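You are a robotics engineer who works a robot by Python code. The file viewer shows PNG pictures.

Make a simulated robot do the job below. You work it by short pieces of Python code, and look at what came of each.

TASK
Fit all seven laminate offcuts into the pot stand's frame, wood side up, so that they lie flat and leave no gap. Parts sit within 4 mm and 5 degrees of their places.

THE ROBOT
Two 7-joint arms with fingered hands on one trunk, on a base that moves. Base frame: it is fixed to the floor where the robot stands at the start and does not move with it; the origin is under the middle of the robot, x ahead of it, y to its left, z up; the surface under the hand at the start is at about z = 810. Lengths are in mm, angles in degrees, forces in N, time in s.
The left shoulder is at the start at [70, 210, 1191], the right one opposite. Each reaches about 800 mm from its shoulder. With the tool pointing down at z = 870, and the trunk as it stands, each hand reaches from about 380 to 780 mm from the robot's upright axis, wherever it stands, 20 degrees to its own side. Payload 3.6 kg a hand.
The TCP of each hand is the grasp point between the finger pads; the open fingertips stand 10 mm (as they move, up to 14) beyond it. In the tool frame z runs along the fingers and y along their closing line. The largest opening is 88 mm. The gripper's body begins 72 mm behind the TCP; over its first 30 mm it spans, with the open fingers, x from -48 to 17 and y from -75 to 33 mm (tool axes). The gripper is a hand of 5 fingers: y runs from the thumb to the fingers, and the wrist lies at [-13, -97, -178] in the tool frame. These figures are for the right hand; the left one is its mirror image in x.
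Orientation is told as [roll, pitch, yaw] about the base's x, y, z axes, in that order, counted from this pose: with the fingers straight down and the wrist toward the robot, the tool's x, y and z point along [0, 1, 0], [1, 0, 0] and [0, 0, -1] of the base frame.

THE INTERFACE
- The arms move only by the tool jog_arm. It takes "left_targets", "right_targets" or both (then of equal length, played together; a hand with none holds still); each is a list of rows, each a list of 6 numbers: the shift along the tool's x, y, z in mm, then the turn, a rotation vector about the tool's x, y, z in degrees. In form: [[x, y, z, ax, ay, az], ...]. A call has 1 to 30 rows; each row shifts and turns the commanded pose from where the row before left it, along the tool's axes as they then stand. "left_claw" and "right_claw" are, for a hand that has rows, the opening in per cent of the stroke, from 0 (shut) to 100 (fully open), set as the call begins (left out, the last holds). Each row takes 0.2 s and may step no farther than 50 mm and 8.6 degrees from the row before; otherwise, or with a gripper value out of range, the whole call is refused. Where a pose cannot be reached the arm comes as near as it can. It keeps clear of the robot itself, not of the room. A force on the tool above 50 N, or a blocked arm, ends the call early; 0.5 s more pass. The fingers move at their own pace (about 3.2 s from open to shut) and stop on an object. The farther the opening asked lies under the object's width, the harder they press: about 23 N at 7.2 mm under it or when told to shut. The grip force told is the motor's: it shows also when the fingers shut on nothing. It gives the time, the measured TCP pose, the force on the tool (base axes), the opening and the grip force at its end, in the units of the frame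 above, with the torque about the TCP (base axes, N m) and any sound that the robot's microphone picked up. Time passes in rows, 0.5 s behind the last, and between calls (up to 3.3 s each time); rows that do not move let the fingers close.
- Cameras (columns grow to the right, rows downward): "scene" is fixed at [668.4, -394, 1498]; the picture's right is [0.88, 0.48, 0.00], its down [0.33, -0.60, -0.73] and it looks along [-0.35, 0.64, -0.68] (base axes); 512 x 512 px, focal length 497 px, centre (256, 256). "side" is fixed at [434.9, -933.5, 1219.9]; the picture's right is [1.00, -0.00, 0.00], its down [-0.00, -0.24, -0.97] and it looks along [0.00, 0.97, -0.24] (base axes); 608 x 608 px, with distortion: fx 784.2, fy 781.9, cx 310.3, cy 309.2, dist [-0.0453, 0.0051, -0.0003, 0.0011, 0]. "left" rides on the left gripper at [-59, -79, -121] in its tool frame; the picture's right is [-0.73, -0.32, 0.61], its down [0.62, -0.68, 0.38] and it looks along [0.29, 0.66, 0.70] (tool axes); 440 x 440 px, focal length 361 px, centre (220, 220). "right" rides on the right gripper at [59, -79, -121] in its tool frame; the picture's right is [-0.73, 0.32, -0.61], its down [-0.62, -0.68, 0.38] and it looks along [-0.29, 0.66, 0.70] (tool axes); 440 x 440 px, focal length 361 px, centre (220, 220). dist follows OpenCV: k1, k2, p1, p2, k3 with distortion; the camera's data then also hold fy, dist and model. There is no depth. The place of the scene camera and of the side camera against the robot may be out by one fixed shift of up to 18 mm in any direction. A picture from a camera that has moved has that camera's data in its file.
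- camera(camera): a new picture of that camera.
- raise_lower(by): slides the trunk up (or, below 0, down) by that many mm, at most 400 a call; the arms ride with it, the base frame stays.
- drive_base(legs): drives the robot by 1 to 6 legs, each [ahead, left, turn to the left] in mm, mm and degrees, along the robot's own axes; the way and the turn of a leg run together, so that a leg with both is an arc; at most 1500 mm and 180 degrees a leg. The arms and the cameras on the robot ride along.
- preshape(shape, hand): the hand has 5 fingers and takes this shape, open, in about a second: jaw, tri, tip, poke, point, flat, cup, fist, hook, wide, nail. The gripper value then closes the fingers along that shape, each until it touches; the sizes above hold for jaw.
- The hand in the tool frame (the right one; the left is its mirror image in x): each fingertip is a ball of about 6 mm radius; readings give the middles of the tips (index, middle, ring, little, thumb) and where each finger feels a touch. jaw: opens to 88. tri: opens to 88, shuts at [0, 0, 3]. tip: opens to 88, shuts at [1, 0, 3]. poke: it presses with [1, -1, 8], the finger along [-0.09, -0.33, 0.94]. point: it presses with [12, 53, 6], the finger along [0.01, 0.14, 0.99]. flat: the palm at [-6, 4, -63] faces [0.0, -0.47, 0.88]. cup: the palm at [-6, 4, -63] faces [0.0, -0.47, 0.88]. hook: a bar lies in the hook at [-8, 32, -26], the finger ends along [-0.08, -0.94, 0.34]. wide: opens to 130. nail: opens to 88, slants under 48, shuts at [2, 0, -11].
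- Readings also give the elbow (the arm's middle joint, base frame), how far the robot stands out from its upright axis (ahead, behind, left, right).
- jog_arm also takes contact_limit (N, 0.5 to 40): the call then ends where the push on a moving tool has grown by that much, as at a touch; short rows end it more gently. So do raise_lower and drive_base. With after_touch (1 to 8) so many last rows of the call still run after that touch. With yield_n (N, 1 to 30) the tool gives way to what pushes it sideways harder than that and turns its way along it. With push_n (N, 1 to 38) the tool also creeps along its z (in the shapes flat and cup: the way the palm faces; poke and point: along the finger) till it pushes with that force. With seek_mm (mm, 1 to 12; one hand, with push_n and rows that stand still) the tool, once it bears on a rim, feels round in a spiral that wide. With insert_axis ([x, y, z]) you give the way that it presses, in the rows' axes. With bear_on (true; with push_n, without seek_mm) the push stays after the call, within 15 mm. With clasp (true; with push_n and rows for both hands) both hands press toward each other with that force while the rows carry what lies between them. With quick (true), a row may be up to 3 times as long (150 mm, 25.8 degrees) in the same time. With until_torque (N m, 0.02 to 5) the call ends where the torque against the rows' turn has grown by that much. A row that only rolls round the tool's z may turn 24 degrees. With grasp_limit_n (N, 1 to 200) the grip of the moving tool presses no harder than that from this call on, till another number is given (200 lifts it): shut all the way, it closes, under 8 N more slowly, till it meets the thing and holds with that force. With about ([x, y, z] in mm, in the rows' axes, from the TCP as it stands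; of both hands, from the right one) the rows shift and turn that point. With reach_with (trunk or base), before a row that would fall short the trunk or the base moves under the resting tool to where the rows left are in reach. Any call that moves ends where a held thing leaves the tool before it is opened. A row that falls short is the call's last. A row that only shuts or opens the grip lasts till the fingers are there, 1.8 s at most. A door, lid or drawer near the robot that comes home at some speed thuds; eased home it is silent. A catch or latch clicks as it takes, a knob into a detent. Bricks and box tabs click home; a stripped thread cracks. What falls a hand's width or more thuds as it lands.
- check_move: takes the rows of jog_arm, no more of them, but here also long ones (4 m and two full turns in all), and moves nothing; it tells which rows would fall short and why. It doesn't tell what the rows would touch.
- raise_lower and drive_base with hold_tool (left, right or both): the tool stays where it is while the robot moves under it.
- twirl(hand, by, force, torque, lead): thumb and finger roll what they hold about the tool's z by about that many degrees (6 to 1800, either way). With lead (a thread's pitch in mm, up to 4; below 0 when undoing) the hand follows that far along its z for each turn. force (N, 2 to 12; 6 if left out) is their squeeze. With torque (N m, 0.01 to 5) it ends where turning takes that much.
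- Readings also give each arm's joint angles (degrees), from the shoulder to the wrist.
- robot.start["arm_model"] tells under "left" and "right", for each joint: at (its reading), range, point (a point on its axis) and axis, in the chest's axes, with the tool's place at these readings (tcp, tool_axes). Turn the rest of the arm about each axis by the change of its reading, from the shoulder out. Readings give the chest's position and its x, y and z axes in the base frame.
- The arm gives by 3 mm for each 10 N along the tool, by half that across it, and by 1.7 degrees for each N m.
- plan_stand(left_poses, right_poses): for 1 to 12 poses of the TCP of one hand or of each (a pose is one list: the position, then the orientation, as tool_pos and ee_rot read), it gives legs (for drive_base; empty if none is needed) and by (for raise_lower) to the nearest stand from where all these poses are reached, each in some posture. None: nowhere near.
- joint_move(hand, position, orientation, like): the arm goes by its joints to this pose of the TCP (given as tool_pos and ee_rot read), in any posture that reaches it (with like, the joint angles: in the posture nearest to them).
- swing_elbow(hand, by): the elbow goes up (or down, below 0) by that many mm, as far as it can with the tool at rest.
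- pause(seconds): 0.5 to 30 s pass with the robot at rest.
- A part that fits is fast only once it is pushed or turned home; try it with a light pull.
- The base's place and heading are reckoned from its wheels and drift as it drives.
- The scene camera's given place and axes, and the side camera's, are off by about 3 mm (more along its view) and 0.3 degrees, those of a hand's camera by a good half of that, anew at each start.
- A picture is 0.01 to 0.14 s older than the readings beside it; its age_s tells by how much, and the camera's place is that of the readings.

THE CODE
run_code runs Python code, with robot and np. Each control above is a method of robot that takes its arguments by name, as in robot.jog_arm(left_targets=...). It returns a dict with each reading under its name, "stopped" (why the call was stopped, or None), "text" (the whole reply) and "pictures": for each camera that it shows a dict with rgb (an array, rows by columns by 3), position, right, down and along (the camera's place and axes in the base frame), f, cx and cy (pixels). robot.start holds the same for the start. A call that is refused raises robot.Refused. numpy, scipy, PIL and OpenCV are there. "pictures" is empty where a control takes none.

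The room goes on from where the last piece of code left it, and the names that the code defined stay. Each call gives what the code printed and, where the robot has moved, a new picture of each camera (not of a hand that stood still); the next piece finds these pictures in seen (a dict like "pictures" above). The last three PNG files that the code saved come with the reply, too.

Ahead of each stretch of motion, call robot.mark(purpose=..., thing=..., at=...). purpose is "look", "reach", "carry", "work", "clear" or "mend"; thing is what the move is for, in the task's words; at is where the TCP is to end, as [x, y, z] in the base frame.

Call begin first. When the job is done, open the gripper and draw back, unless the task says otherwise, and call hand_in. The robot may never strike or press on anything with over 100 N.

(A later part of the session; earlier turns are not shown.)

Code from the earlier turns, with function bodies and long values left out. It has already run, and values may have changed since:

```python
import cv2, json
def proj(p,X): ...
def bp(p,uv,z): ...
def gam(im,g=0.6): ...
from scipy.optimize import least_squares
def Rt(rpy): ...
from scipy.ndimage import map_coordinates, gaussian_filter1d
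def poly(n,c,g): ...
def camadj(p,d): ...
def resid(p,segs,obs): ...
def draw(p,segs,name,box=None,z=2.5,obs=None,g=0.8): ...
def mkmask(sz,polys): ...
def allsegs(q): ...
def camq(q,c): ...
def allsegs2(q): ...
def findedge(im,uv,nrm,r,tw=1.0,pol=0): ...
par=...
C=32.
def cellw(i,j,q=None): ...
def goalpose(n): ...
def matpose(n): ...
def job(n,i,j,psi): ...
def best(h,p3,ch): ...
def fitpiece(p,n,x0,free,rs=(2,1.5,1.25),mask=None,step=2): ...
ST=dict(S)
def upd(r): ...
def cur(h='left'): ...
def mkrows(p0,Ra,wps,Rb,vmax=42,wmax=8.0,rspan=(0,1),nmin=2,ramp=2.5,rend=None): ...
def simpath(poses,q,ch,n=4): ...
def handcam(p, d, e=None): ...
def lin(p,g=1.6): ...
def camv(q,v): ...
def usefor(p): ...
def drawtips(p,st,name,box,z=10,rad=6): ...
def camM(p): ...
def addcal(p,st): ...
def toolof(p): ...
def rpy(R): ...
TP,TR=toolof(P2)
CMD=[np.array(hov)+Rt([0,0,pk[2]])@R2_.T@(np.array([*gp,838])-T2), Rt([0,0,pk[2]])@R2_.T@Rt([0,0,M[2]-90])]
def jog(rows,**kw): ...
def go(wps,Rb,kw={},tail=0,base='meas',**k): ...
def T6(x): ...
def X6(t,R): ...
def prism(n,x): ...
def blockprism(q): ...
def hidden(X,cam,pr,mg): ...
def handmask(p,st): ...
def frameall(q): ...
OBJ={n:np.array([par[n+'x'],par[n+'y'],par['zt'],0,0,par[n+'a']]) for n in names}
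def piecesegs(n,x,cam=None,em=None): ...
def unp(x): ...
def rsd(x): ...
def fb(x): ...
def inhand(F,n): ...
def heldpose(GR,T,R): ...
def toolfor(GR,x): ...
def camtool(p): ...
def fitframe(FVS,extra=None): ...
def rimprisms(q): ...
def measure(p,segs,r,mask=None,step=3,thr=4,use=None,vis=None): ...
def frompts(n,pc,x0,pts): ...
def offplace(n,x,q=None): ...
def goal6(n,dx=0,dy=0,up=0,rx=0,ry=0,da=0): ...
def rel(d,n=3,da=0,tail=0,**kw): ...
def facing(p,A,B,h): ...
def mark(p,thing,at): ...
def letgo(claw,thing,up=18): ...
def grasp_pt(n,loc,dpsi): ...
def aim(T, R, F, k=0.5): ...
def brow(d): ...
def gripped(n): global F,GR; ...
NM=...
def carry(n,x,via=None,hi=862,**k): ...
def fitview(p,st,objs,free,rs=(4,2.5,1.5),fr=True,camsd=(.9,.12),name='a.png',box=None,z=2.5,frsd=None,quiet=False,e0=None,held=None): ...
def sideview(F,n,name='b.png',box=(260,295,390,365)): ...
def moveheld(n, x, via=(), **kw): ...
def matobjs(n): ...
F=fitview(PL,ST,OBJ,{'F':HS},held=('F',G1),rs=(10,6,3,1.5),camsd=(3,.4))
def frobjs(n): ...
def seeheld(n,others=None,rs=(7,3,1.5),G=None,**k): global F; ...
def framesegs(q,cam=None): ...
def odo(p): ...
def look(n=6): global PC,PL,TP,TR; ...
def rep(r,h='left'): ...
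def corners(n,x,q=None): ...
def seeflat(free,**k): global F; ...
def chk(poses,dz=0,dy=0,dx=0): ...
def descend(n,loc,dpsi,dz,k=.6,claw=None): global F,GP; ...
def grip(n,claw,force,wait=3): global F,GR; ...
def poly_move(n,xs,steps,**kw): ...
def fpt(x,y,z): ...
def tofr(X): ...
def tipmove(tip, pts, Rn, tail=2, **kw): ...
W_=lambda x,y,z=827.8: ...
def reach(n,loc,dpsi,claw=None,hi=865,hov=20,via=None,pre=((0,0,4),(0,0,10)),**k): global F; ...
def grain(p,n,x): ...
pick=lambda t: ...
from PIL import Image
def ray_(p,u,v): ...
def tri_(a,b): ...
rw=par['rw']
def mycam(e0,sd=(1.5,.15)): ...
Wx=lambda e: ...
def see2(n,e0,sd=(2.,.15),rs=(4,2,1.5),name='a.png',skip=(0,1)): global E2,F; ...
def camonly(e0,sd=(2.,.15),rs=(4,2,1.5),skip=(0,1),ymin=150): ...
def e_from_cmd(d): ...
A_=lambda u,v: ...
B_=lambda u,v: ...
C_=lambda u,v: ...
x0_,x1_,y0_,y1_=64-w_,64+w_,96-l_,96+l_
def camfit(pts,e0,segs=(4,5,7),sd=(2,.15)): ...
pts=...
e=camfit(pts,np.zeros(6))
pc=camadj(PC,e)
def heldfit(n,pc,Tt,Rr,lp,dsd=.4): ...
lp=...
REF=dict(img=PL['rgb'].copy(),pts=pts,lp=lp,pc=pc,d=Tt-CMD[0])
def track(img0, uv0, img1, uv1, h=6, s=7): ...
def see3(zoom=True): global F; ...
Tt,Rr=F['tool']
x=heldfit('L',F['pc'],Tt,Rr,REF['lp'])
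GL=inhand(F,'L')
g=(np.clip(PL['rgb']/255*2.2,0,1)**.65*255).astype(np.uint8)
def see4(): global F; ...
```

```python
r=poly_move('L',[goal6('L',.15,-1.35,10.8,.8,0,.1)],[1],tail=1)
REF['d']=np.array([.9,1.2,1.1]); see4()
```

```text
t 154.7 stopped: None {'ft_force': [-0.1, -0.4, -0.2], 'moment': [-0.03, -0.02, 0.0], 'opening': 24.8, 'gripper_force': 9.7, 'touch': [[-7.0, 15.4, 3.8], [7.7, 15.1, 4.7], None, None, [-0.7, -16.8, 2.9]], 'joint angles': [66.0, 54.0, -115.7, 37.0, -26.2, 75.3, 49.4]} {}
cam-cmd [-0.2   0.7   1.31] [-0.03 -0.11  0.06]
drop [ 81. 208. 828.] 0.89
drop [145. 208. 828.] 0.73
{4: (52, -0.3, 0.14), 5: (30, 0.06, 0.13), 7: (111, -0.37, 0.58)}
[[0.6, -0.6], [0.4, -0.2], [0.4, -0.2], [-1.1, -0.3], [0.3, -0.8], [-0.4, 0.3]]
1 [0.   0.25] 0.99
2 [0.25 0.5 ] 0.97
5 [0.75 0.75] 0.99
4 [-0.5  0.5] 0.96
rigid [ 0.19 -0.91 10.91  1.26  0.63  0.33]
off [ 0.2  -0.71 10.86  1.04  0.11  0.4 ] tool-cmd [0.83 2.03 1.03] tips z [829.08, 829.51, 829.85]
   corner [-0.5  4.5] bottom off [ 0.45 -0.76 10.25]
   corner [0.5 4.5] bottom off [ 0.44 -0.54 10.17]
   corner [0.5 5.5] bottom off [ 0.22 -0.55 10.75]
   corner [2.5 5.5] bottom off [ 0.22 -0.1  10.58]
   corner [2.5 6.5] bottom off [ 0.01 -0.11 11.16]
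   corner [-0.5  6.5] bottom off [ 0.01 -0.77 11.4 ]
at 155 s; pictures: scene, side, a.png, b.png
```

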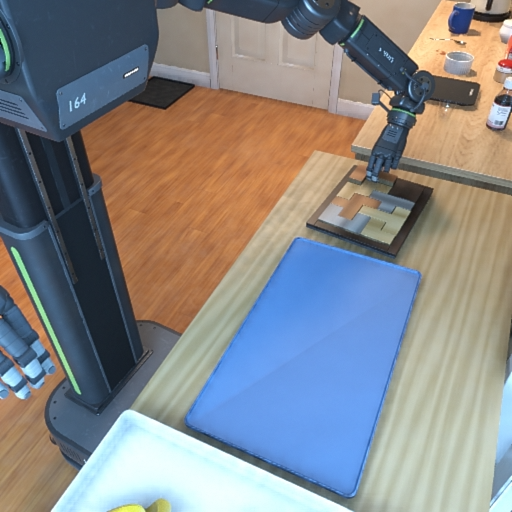

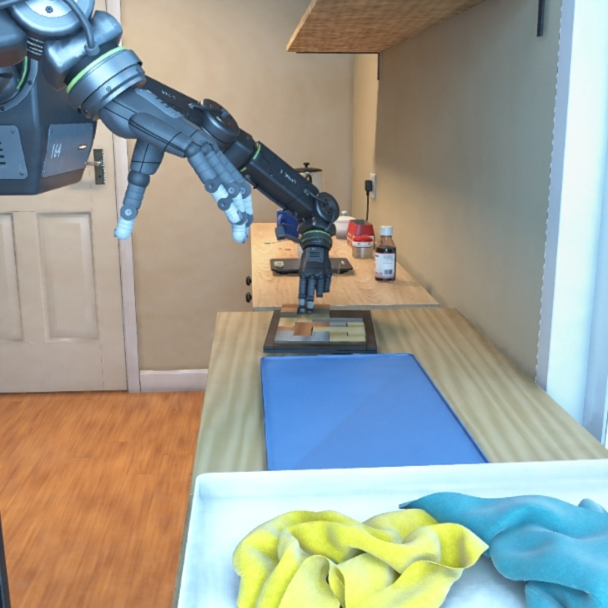

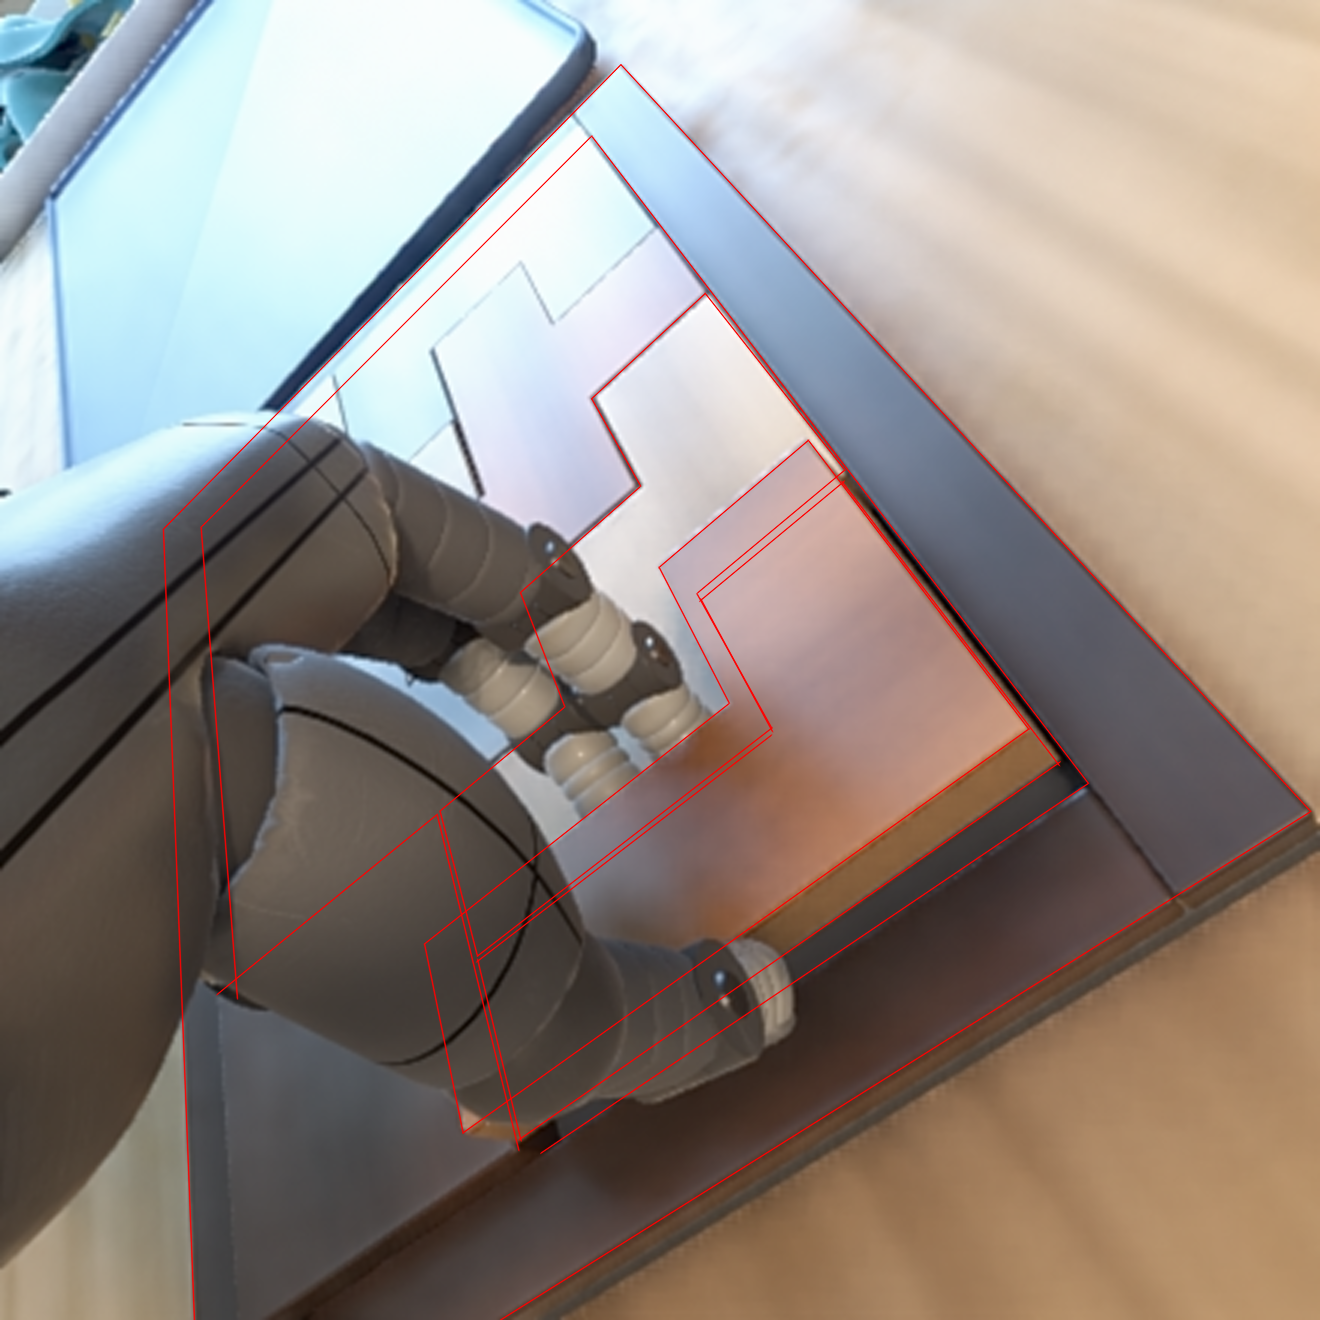

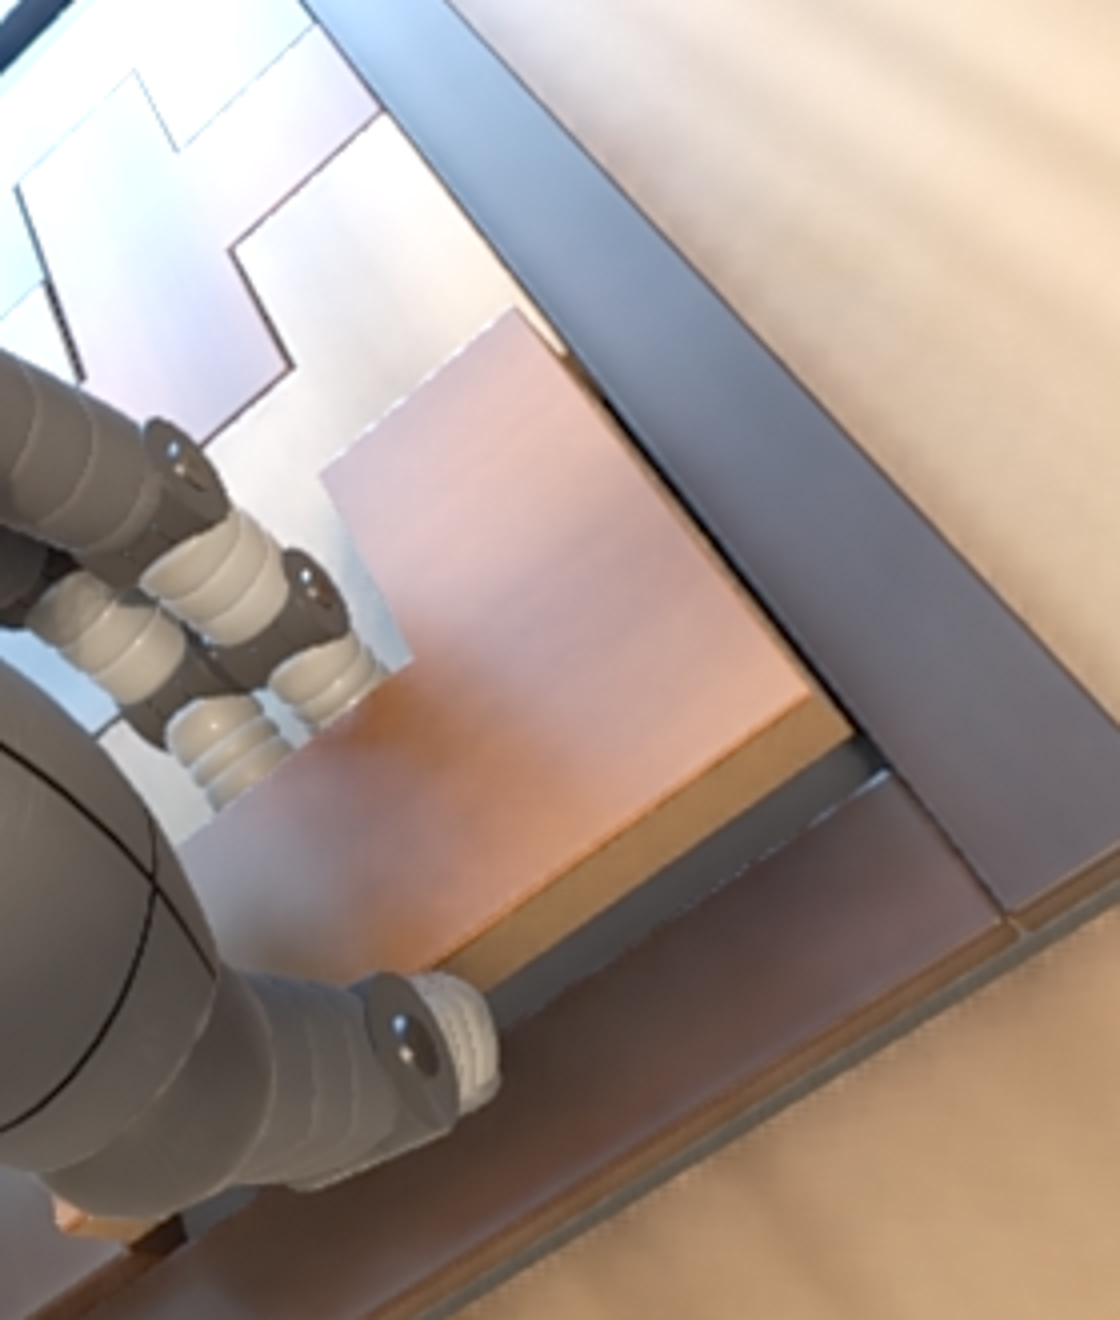

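```python
mark('clear',NM['L'],CMD[0]+[0,0,1.2])
r=jog([brow([0,-.5,.1]),brow([0,0,1.1])],left_claw=46)
look(12)
g=(np.clip(PL['rgb']/255*1.1,0,1)**.75*255).astype(np.uint8); Image.fromarray(g).resize((1320,1320),Image.BICUBIC).save('a.png')
OBJ['L']=goal6('L',0,0); F['o']['L']=OBJ['L']; sideview(F,'L','c.png',box=(260,280,390,360))
```

```text
t 156.3 stopped: None {'ft_force': [0.4, 0.0, 1.3], 'moment': [0.0, -0.03, -0.01], 'opening': 40.3, 'gripper_force': 0.0, 'joint angles': [66.2, 54.1, -115.7, 37.4, -26.4, 75.1, 49.6]} {}
cam-cmd [-0.28 -0.16 -0.17] [-0.02  0.1   0.03]
at 156 s; pictures: scene, left, side, a.png, c.png
```

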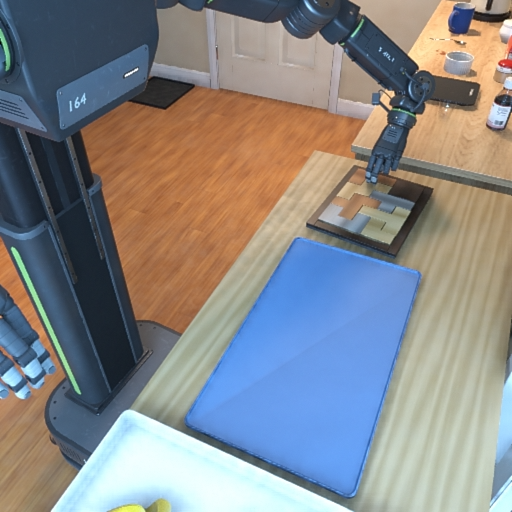

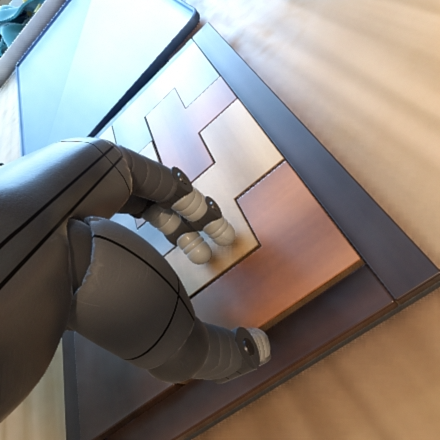

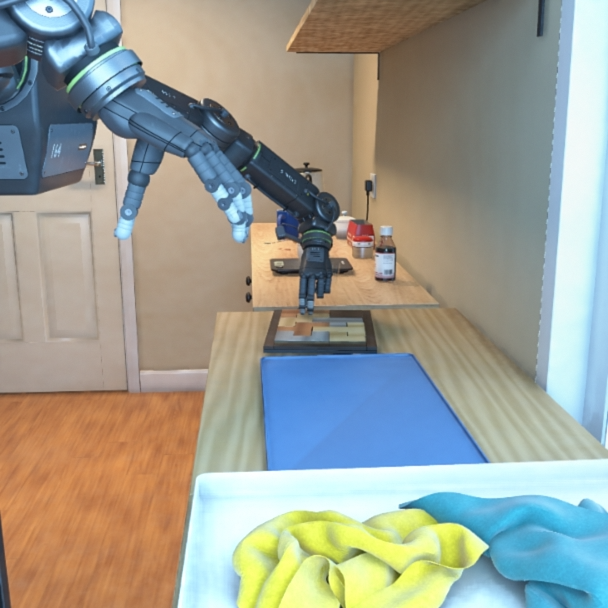

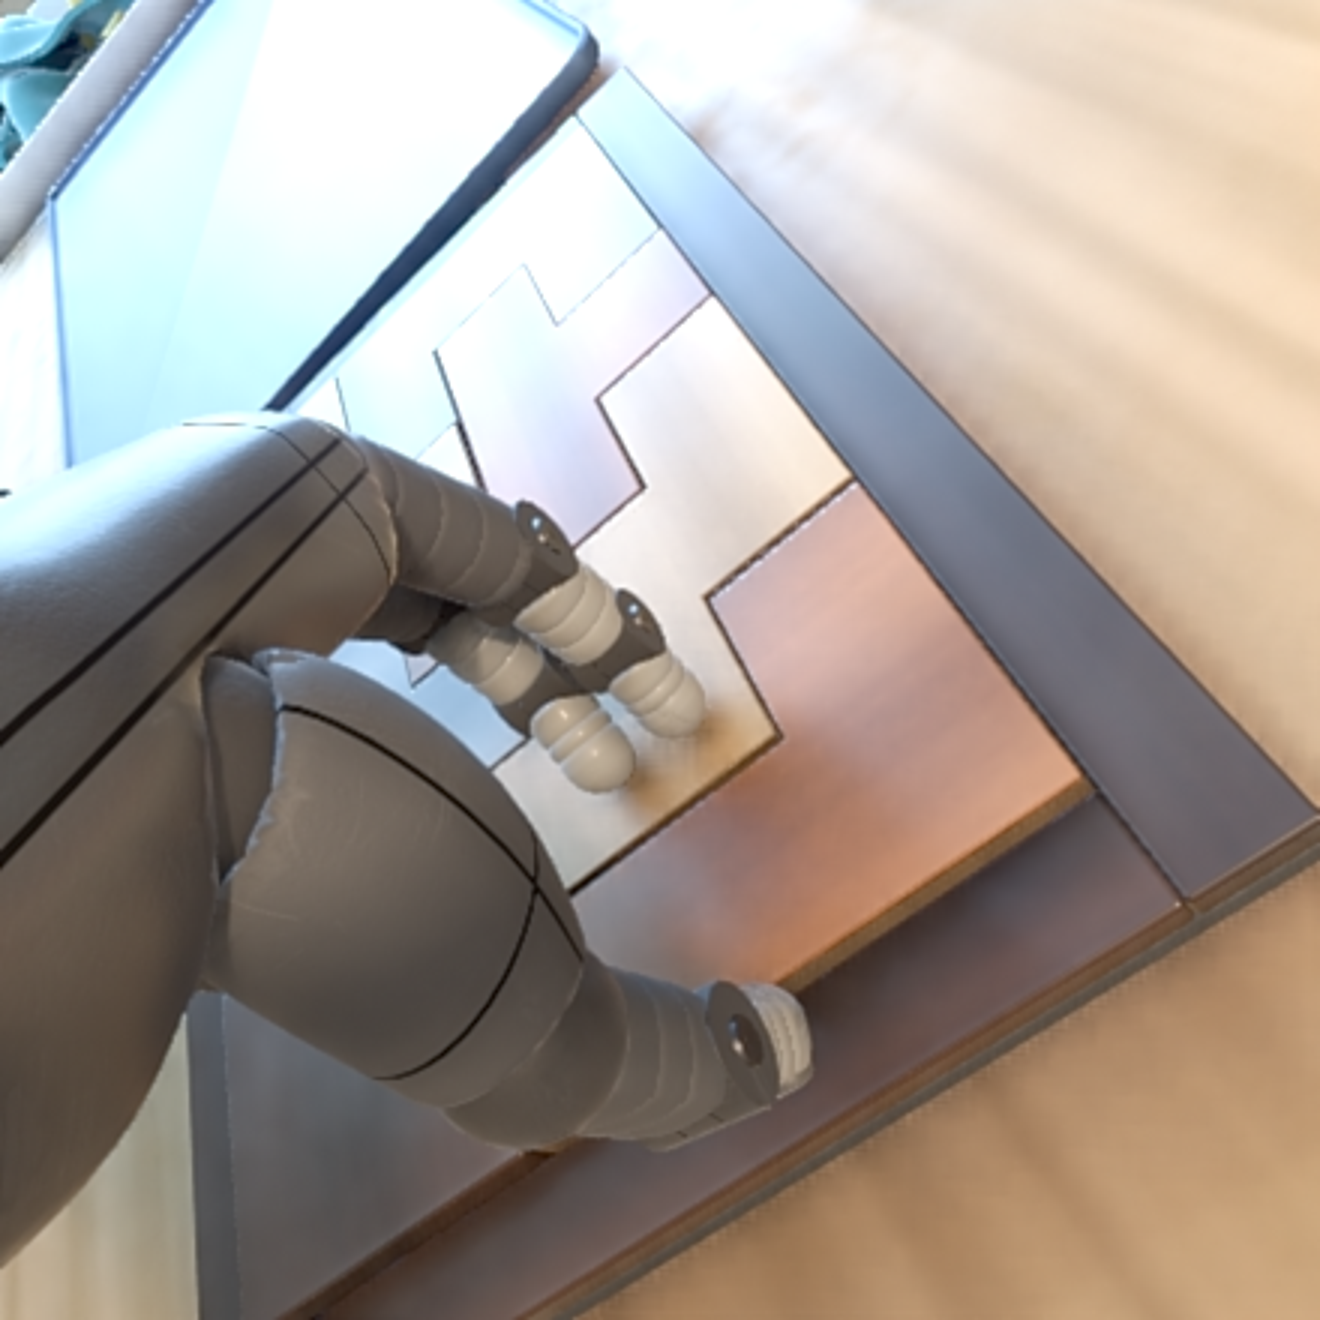

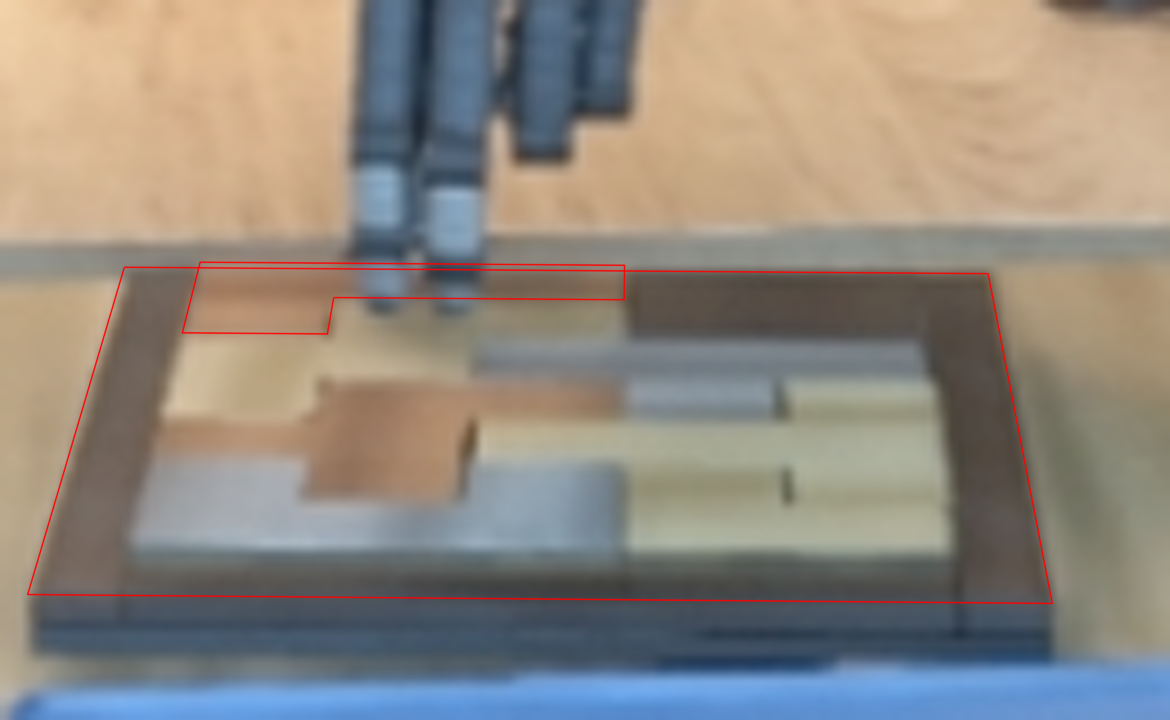

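```python
ct=camtool(PL); hm=cv2.dilate(handmask(PL,ST).astype(np.uint8),np.ones((15,15),np.uint8))
X=np.array([fpt(i*32,j*32,829) for i in np.arange(-.5,4.6,.5) for j in np.arange(-.5,6.6,.5) if not(i>2.5 and j>4.5)])
res=[]
for x in(330,370,410,450):
  for y in(420,480,540,590):
    for z in(940,990):
      for ps_ in(-90,-60,-30,0):
        R=Rt([0,0,ps_]); uv=proj(ct,(X-[x,y,z])@R); ok=(uv>2).all(1)&(uv<437).all(1); ok[ok]=hm[uv[ok,1].astype(int),uv[ok,0].astype(int)]==0
        res.append((round(float(ok.mean()),2),x,y,z,ps_))
res.sort(reverse=True); print(res[:25]); print([r for r in res if r[4]==-90][:6])
```

```text
[(0.93, 410, 590, 990, -60), (0.93, 370, 590, 990, -30), (0.91, 370, 590, 940, -30), (0.91, 330, 590, 990, -30), (0.89, 450, 590, 990, -60), (0.89, 450, 590, 940, -60), (0.86, 330, 540, 990, 0), (0.83, 410, 540, 990, -30), (0.83, 330, 590, 940, -30), (0.83, 330, 540, 940, 0), (0.82, 410, 590, 940, -30), (0.82, 410, 590, 940, -60), (0.82, 370, 540, 990, -30), (0.81, 410, 590, 990, -30), (0.81, 410, 540, 990, -60), (0.8, 450, 590, 990, -90), (0.77, 410, 540, 940, -30), (0.77, 370, 540, 990, 0), (0.77, 330, 590, 990, 0), (0.76, 450, 540, 990, -60), (0.76, 450, 540, 940, -60), (0.76, 370, 540, 940, 0), (0.76, 330, 590, 940, 0), (0.74, 330, 480, 990, 0), (0.73, 450, 540, 990, -90)]
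[(0.8, 450, 590, 990, -90), (0.73, 450, 540, 990, -90), (0.72, 450, 590, 940, -90), (0.64, 450, 540, 940, -90), (0.64, 410, 590, 990, -90), (0.64, 410, 540, 990, -90)]
at 156 s; pictures: none, as the robot has not moved
```

```python
T=np.array([395,580,990.]); R=Rt([0,0,-55])
rows=[brow([0,0,5])]+mkrows(CMD[0]+[0,0,5],CMD[1],[CMD[0]+[0,-2,60],T],R,rspan=(.15,1),vmax=35,wmax=8,ramp=2,rend=2)
txt=robot.check_move(left_targets=rows)['text'].split('\n')[0]; print(len(rows),txt); assert txt.startswith('every')
mark('clear','pot stand',T)
r=jog(rows,left_claw=100)
look(12)
g=(np.clip(PL['rgb']/255,0,1)**.9*255).astype(np.uint8); Image.fromarray(g).resize((1320,1320),Image.BICUBIC).save('a.png')
sc=np.mean([np.asarray(robot.camera(camera='scene')['pictures']['scene']['rgb'],float) for i in range(10)],0)
Image.fromarray(sc.astype(np.uint8)).crop((295,150,445,265)).resize((1200,920),Image.BICUBIC).save('b.png')
sd_=np.mean([np.asarray(robot.camera(camera='side')['pictures']['side']['rgb'],float) for i in range(10)],0)
Image.fromarray(gam(sd_,.8).astype(np.uint8)).crop((255,295,385,365)).resize((1170,630),Image.BICUBIC).save('c.png')
```

```text
8 every row is in reach
t 158.5 stopped: None {'ft_force': [0.3, 0.3, 0.7], 'moment': [0.0, 0.01, 0.01], 'opening': 80.3, 'gripper_force': 0.1, 'joint angles': [94.1, 93.0, -112.7, 93.7, -54.8, 53.9, 108.3]} {}
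cam-cmd [-0.59  0.12  2.56] [0.18 0.37 0.15]
at 160 s; pictures: scene, left, side, a.png, b.png, c.png
```

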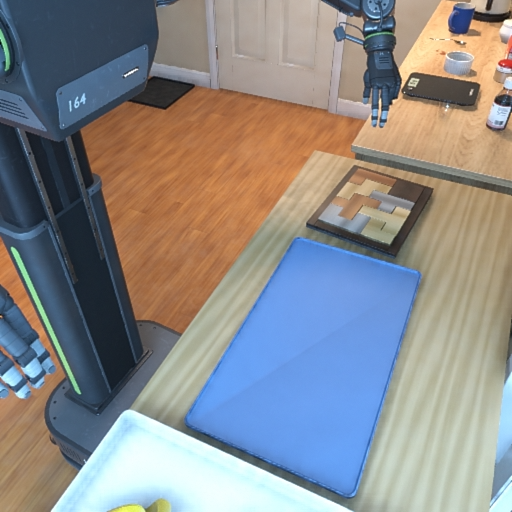

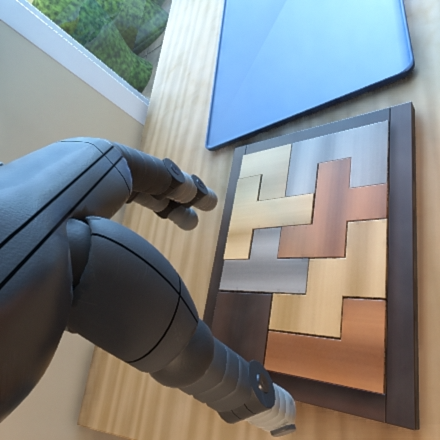

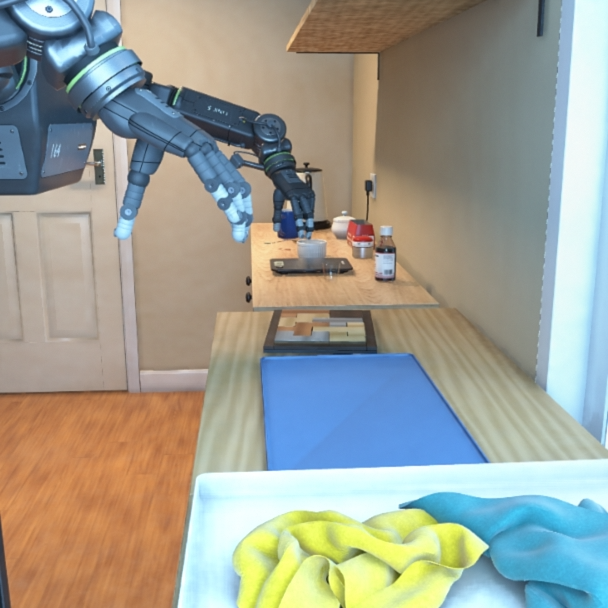

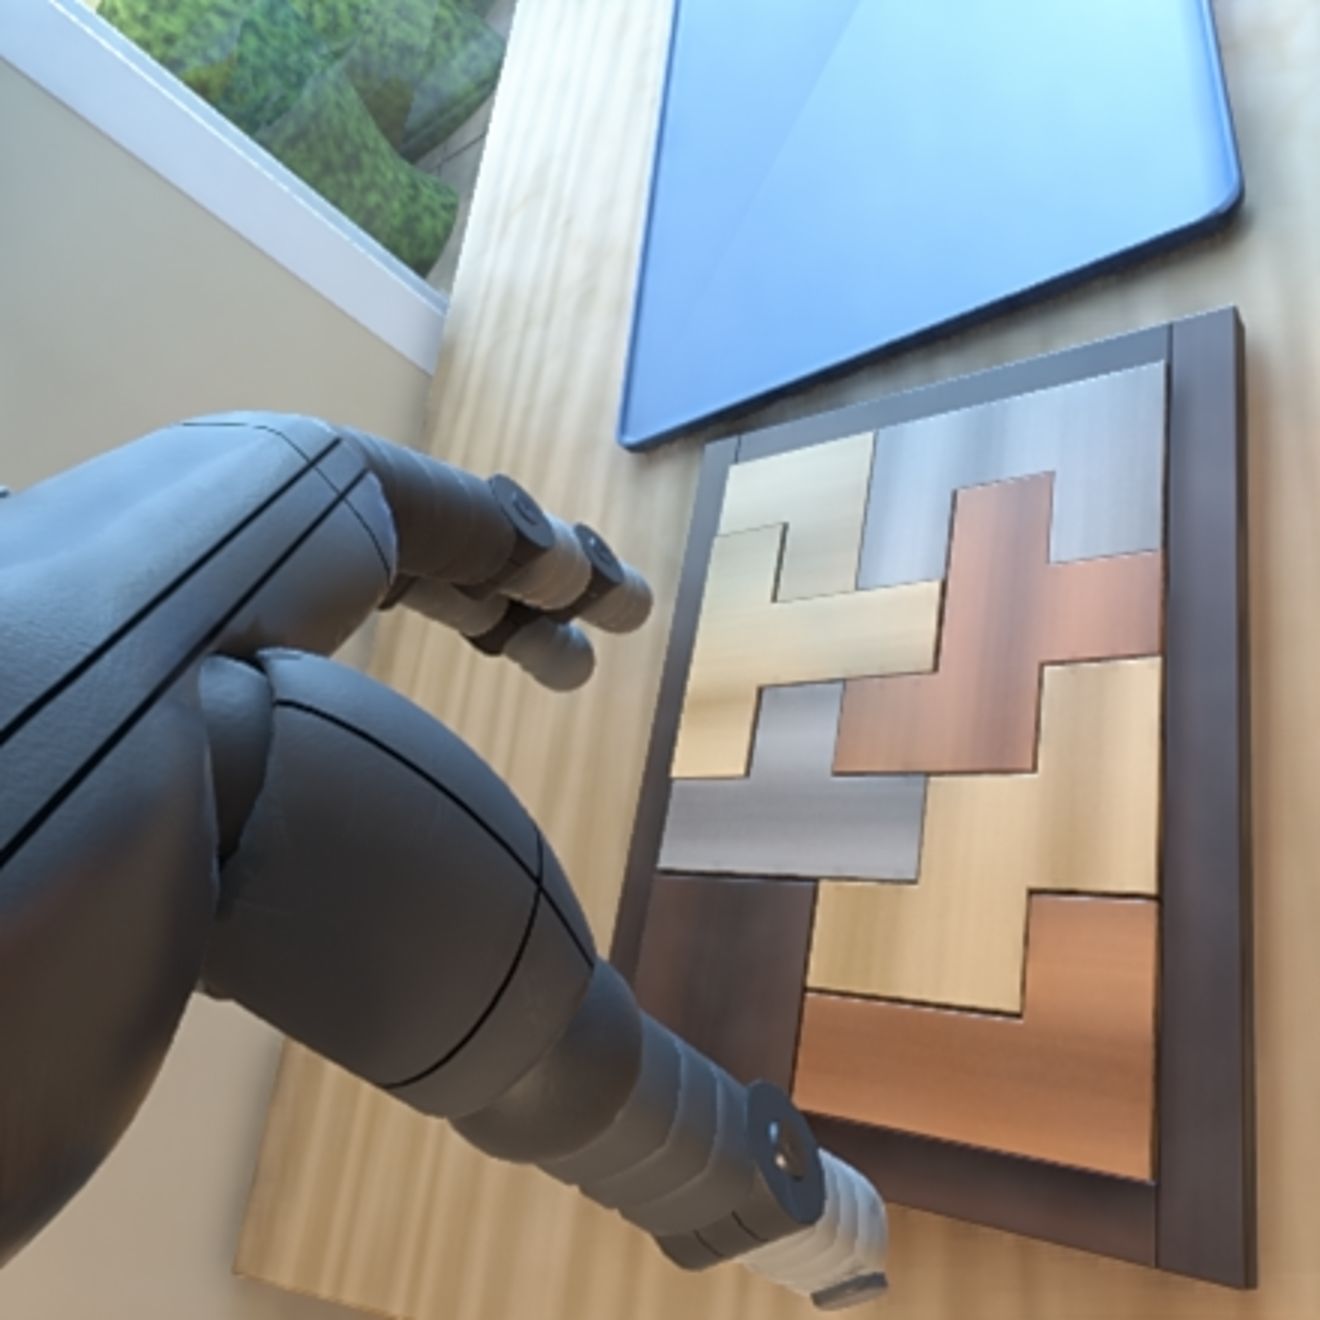

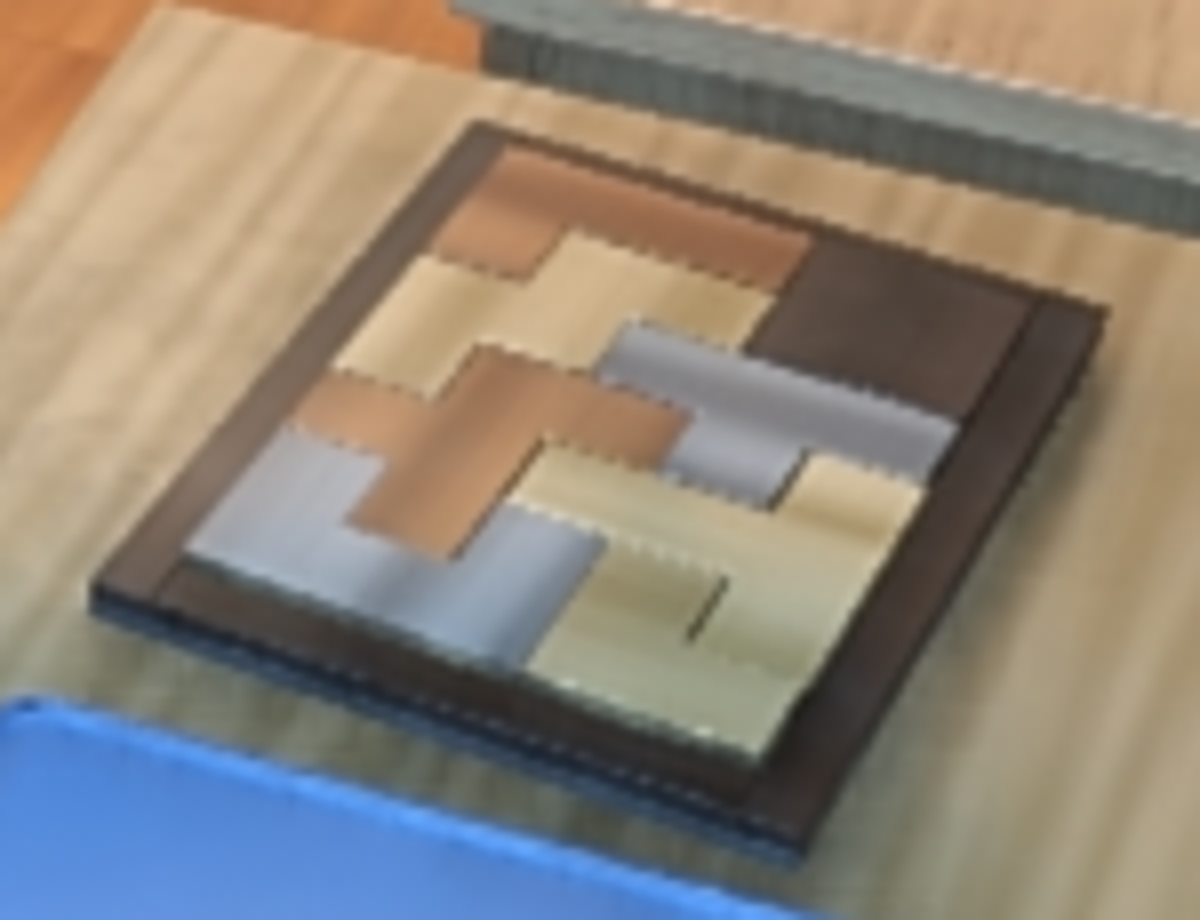

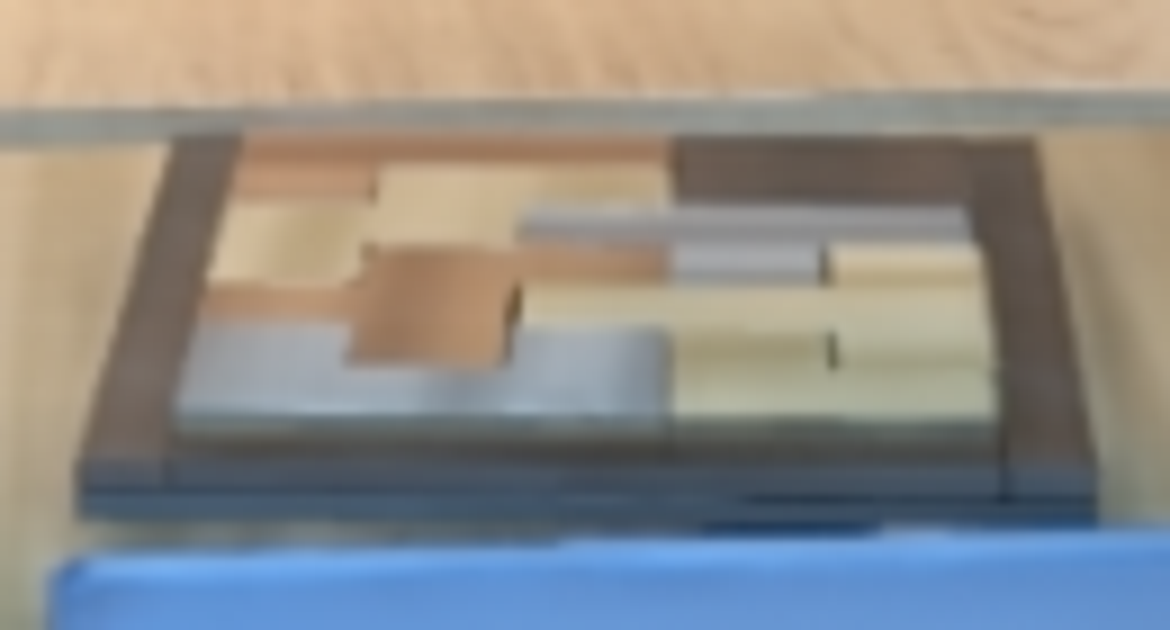

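```python
P=[(fpt(x0_-rw,y0_-rw,823.1),C_(1235,305),.5),(fpt(x0_,y0_-rw,823.1),C_(1172,323),.5),(fpt(x1_+rw,y0_-rw,823.1),C_(707,444),.5),(fpt(x1_,y0_-rw,823.1),C_(740,436),.5),(fpt(x0_-rw,y1_+rw,823.1),C_(1246,1288),.5),(fpt(x0_,y1_+rw,823.1),C_(1156,1268),.5)]
e=camfit(P,np.zeros(6),segs=(4,5,6)); pc=camadj(PC,e); print(e.round(2))
cs={'L':[(1156,899),(1031,894),(1023,1019),(805,993),(1150,1181)],'W':[(1161,658),(1043,665),(1158,894),(1020,1013),(807,989),(819,882)],
    'F':[(1054,472),(956,491),(1162,551),(1160,654),(835,770),(1034,770)],'U':[(1165,360),(877,431),(859,588),(1162,548)],'V':[(730,466),(874,432),(857,588),(777,600)],
    'T':[(717,536),(941,581),(933,670),(672,776),(747,775)],'t':[(671,780),(659,870),(917,880),(925,776),(762,688),(843,681)]}
for n,uv in cs.items():
    X=np.array([tofr(bp(pc,C_(*u),829.0))[:2] for u in uv]); t,R=T6(goal6(n)); G=np.array([tofr(R@np.r_[v,0]+t)[:2] for v in poly(n,C,.5)])
    G=G[[np.argmin(np.linalg.norm(G-p,axis=1)) for p in X]]; a,b=G-G.mean(0),X-X.mean(0)
    an=np.arctan2((a[:,0]*b[:,1]-a[:,1]*b[:,0]).sum(),(a*b).sum())
    print(n,'off',(X-G).mean(0).round(1),'yaw',round(np.degrees(an),1),'worst corner',np.linalg.norm(X-G,axis=1).max().round(1))
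print(ST['left_opening'])
```

```text
{4: (59, -0.6, 0.42), 5: (49, 0.25, 0.11), 6: (34, -0.51, 0.06)}
[[0.2, -0.4], [0.1, -0.8], [-0.6, 0.1], [0.1, -0.3], [-0.6, 0.6], [0.4, 0.0]]
[ 0.52 -0.1   0.06  0.04 -0.15 -0.1 ]
L off [-0.9  0.5] yaw -0.1 worst corner 1.3
W off [-1.  -0.1] yaw 0.1 worst corner 1.5
F off [-1.1 -0.7] yaw -0.5 worst corner 2.5
U off [-1.1 -0.2] yaw -0.1 worst corner 2.0
V off [-1.3 -0.5] yaw 0.3 worst corner 2.3
T off [-0.5 -1.2] yaw -0.2 worst corner 1.8
t off [-1.  -0.9] yaw 0.2 worst corner 2.0
80.3
at 160 s; pictures: none, as the robot has not moved
```

Request:
hand_in()

```text
Handed in.
```

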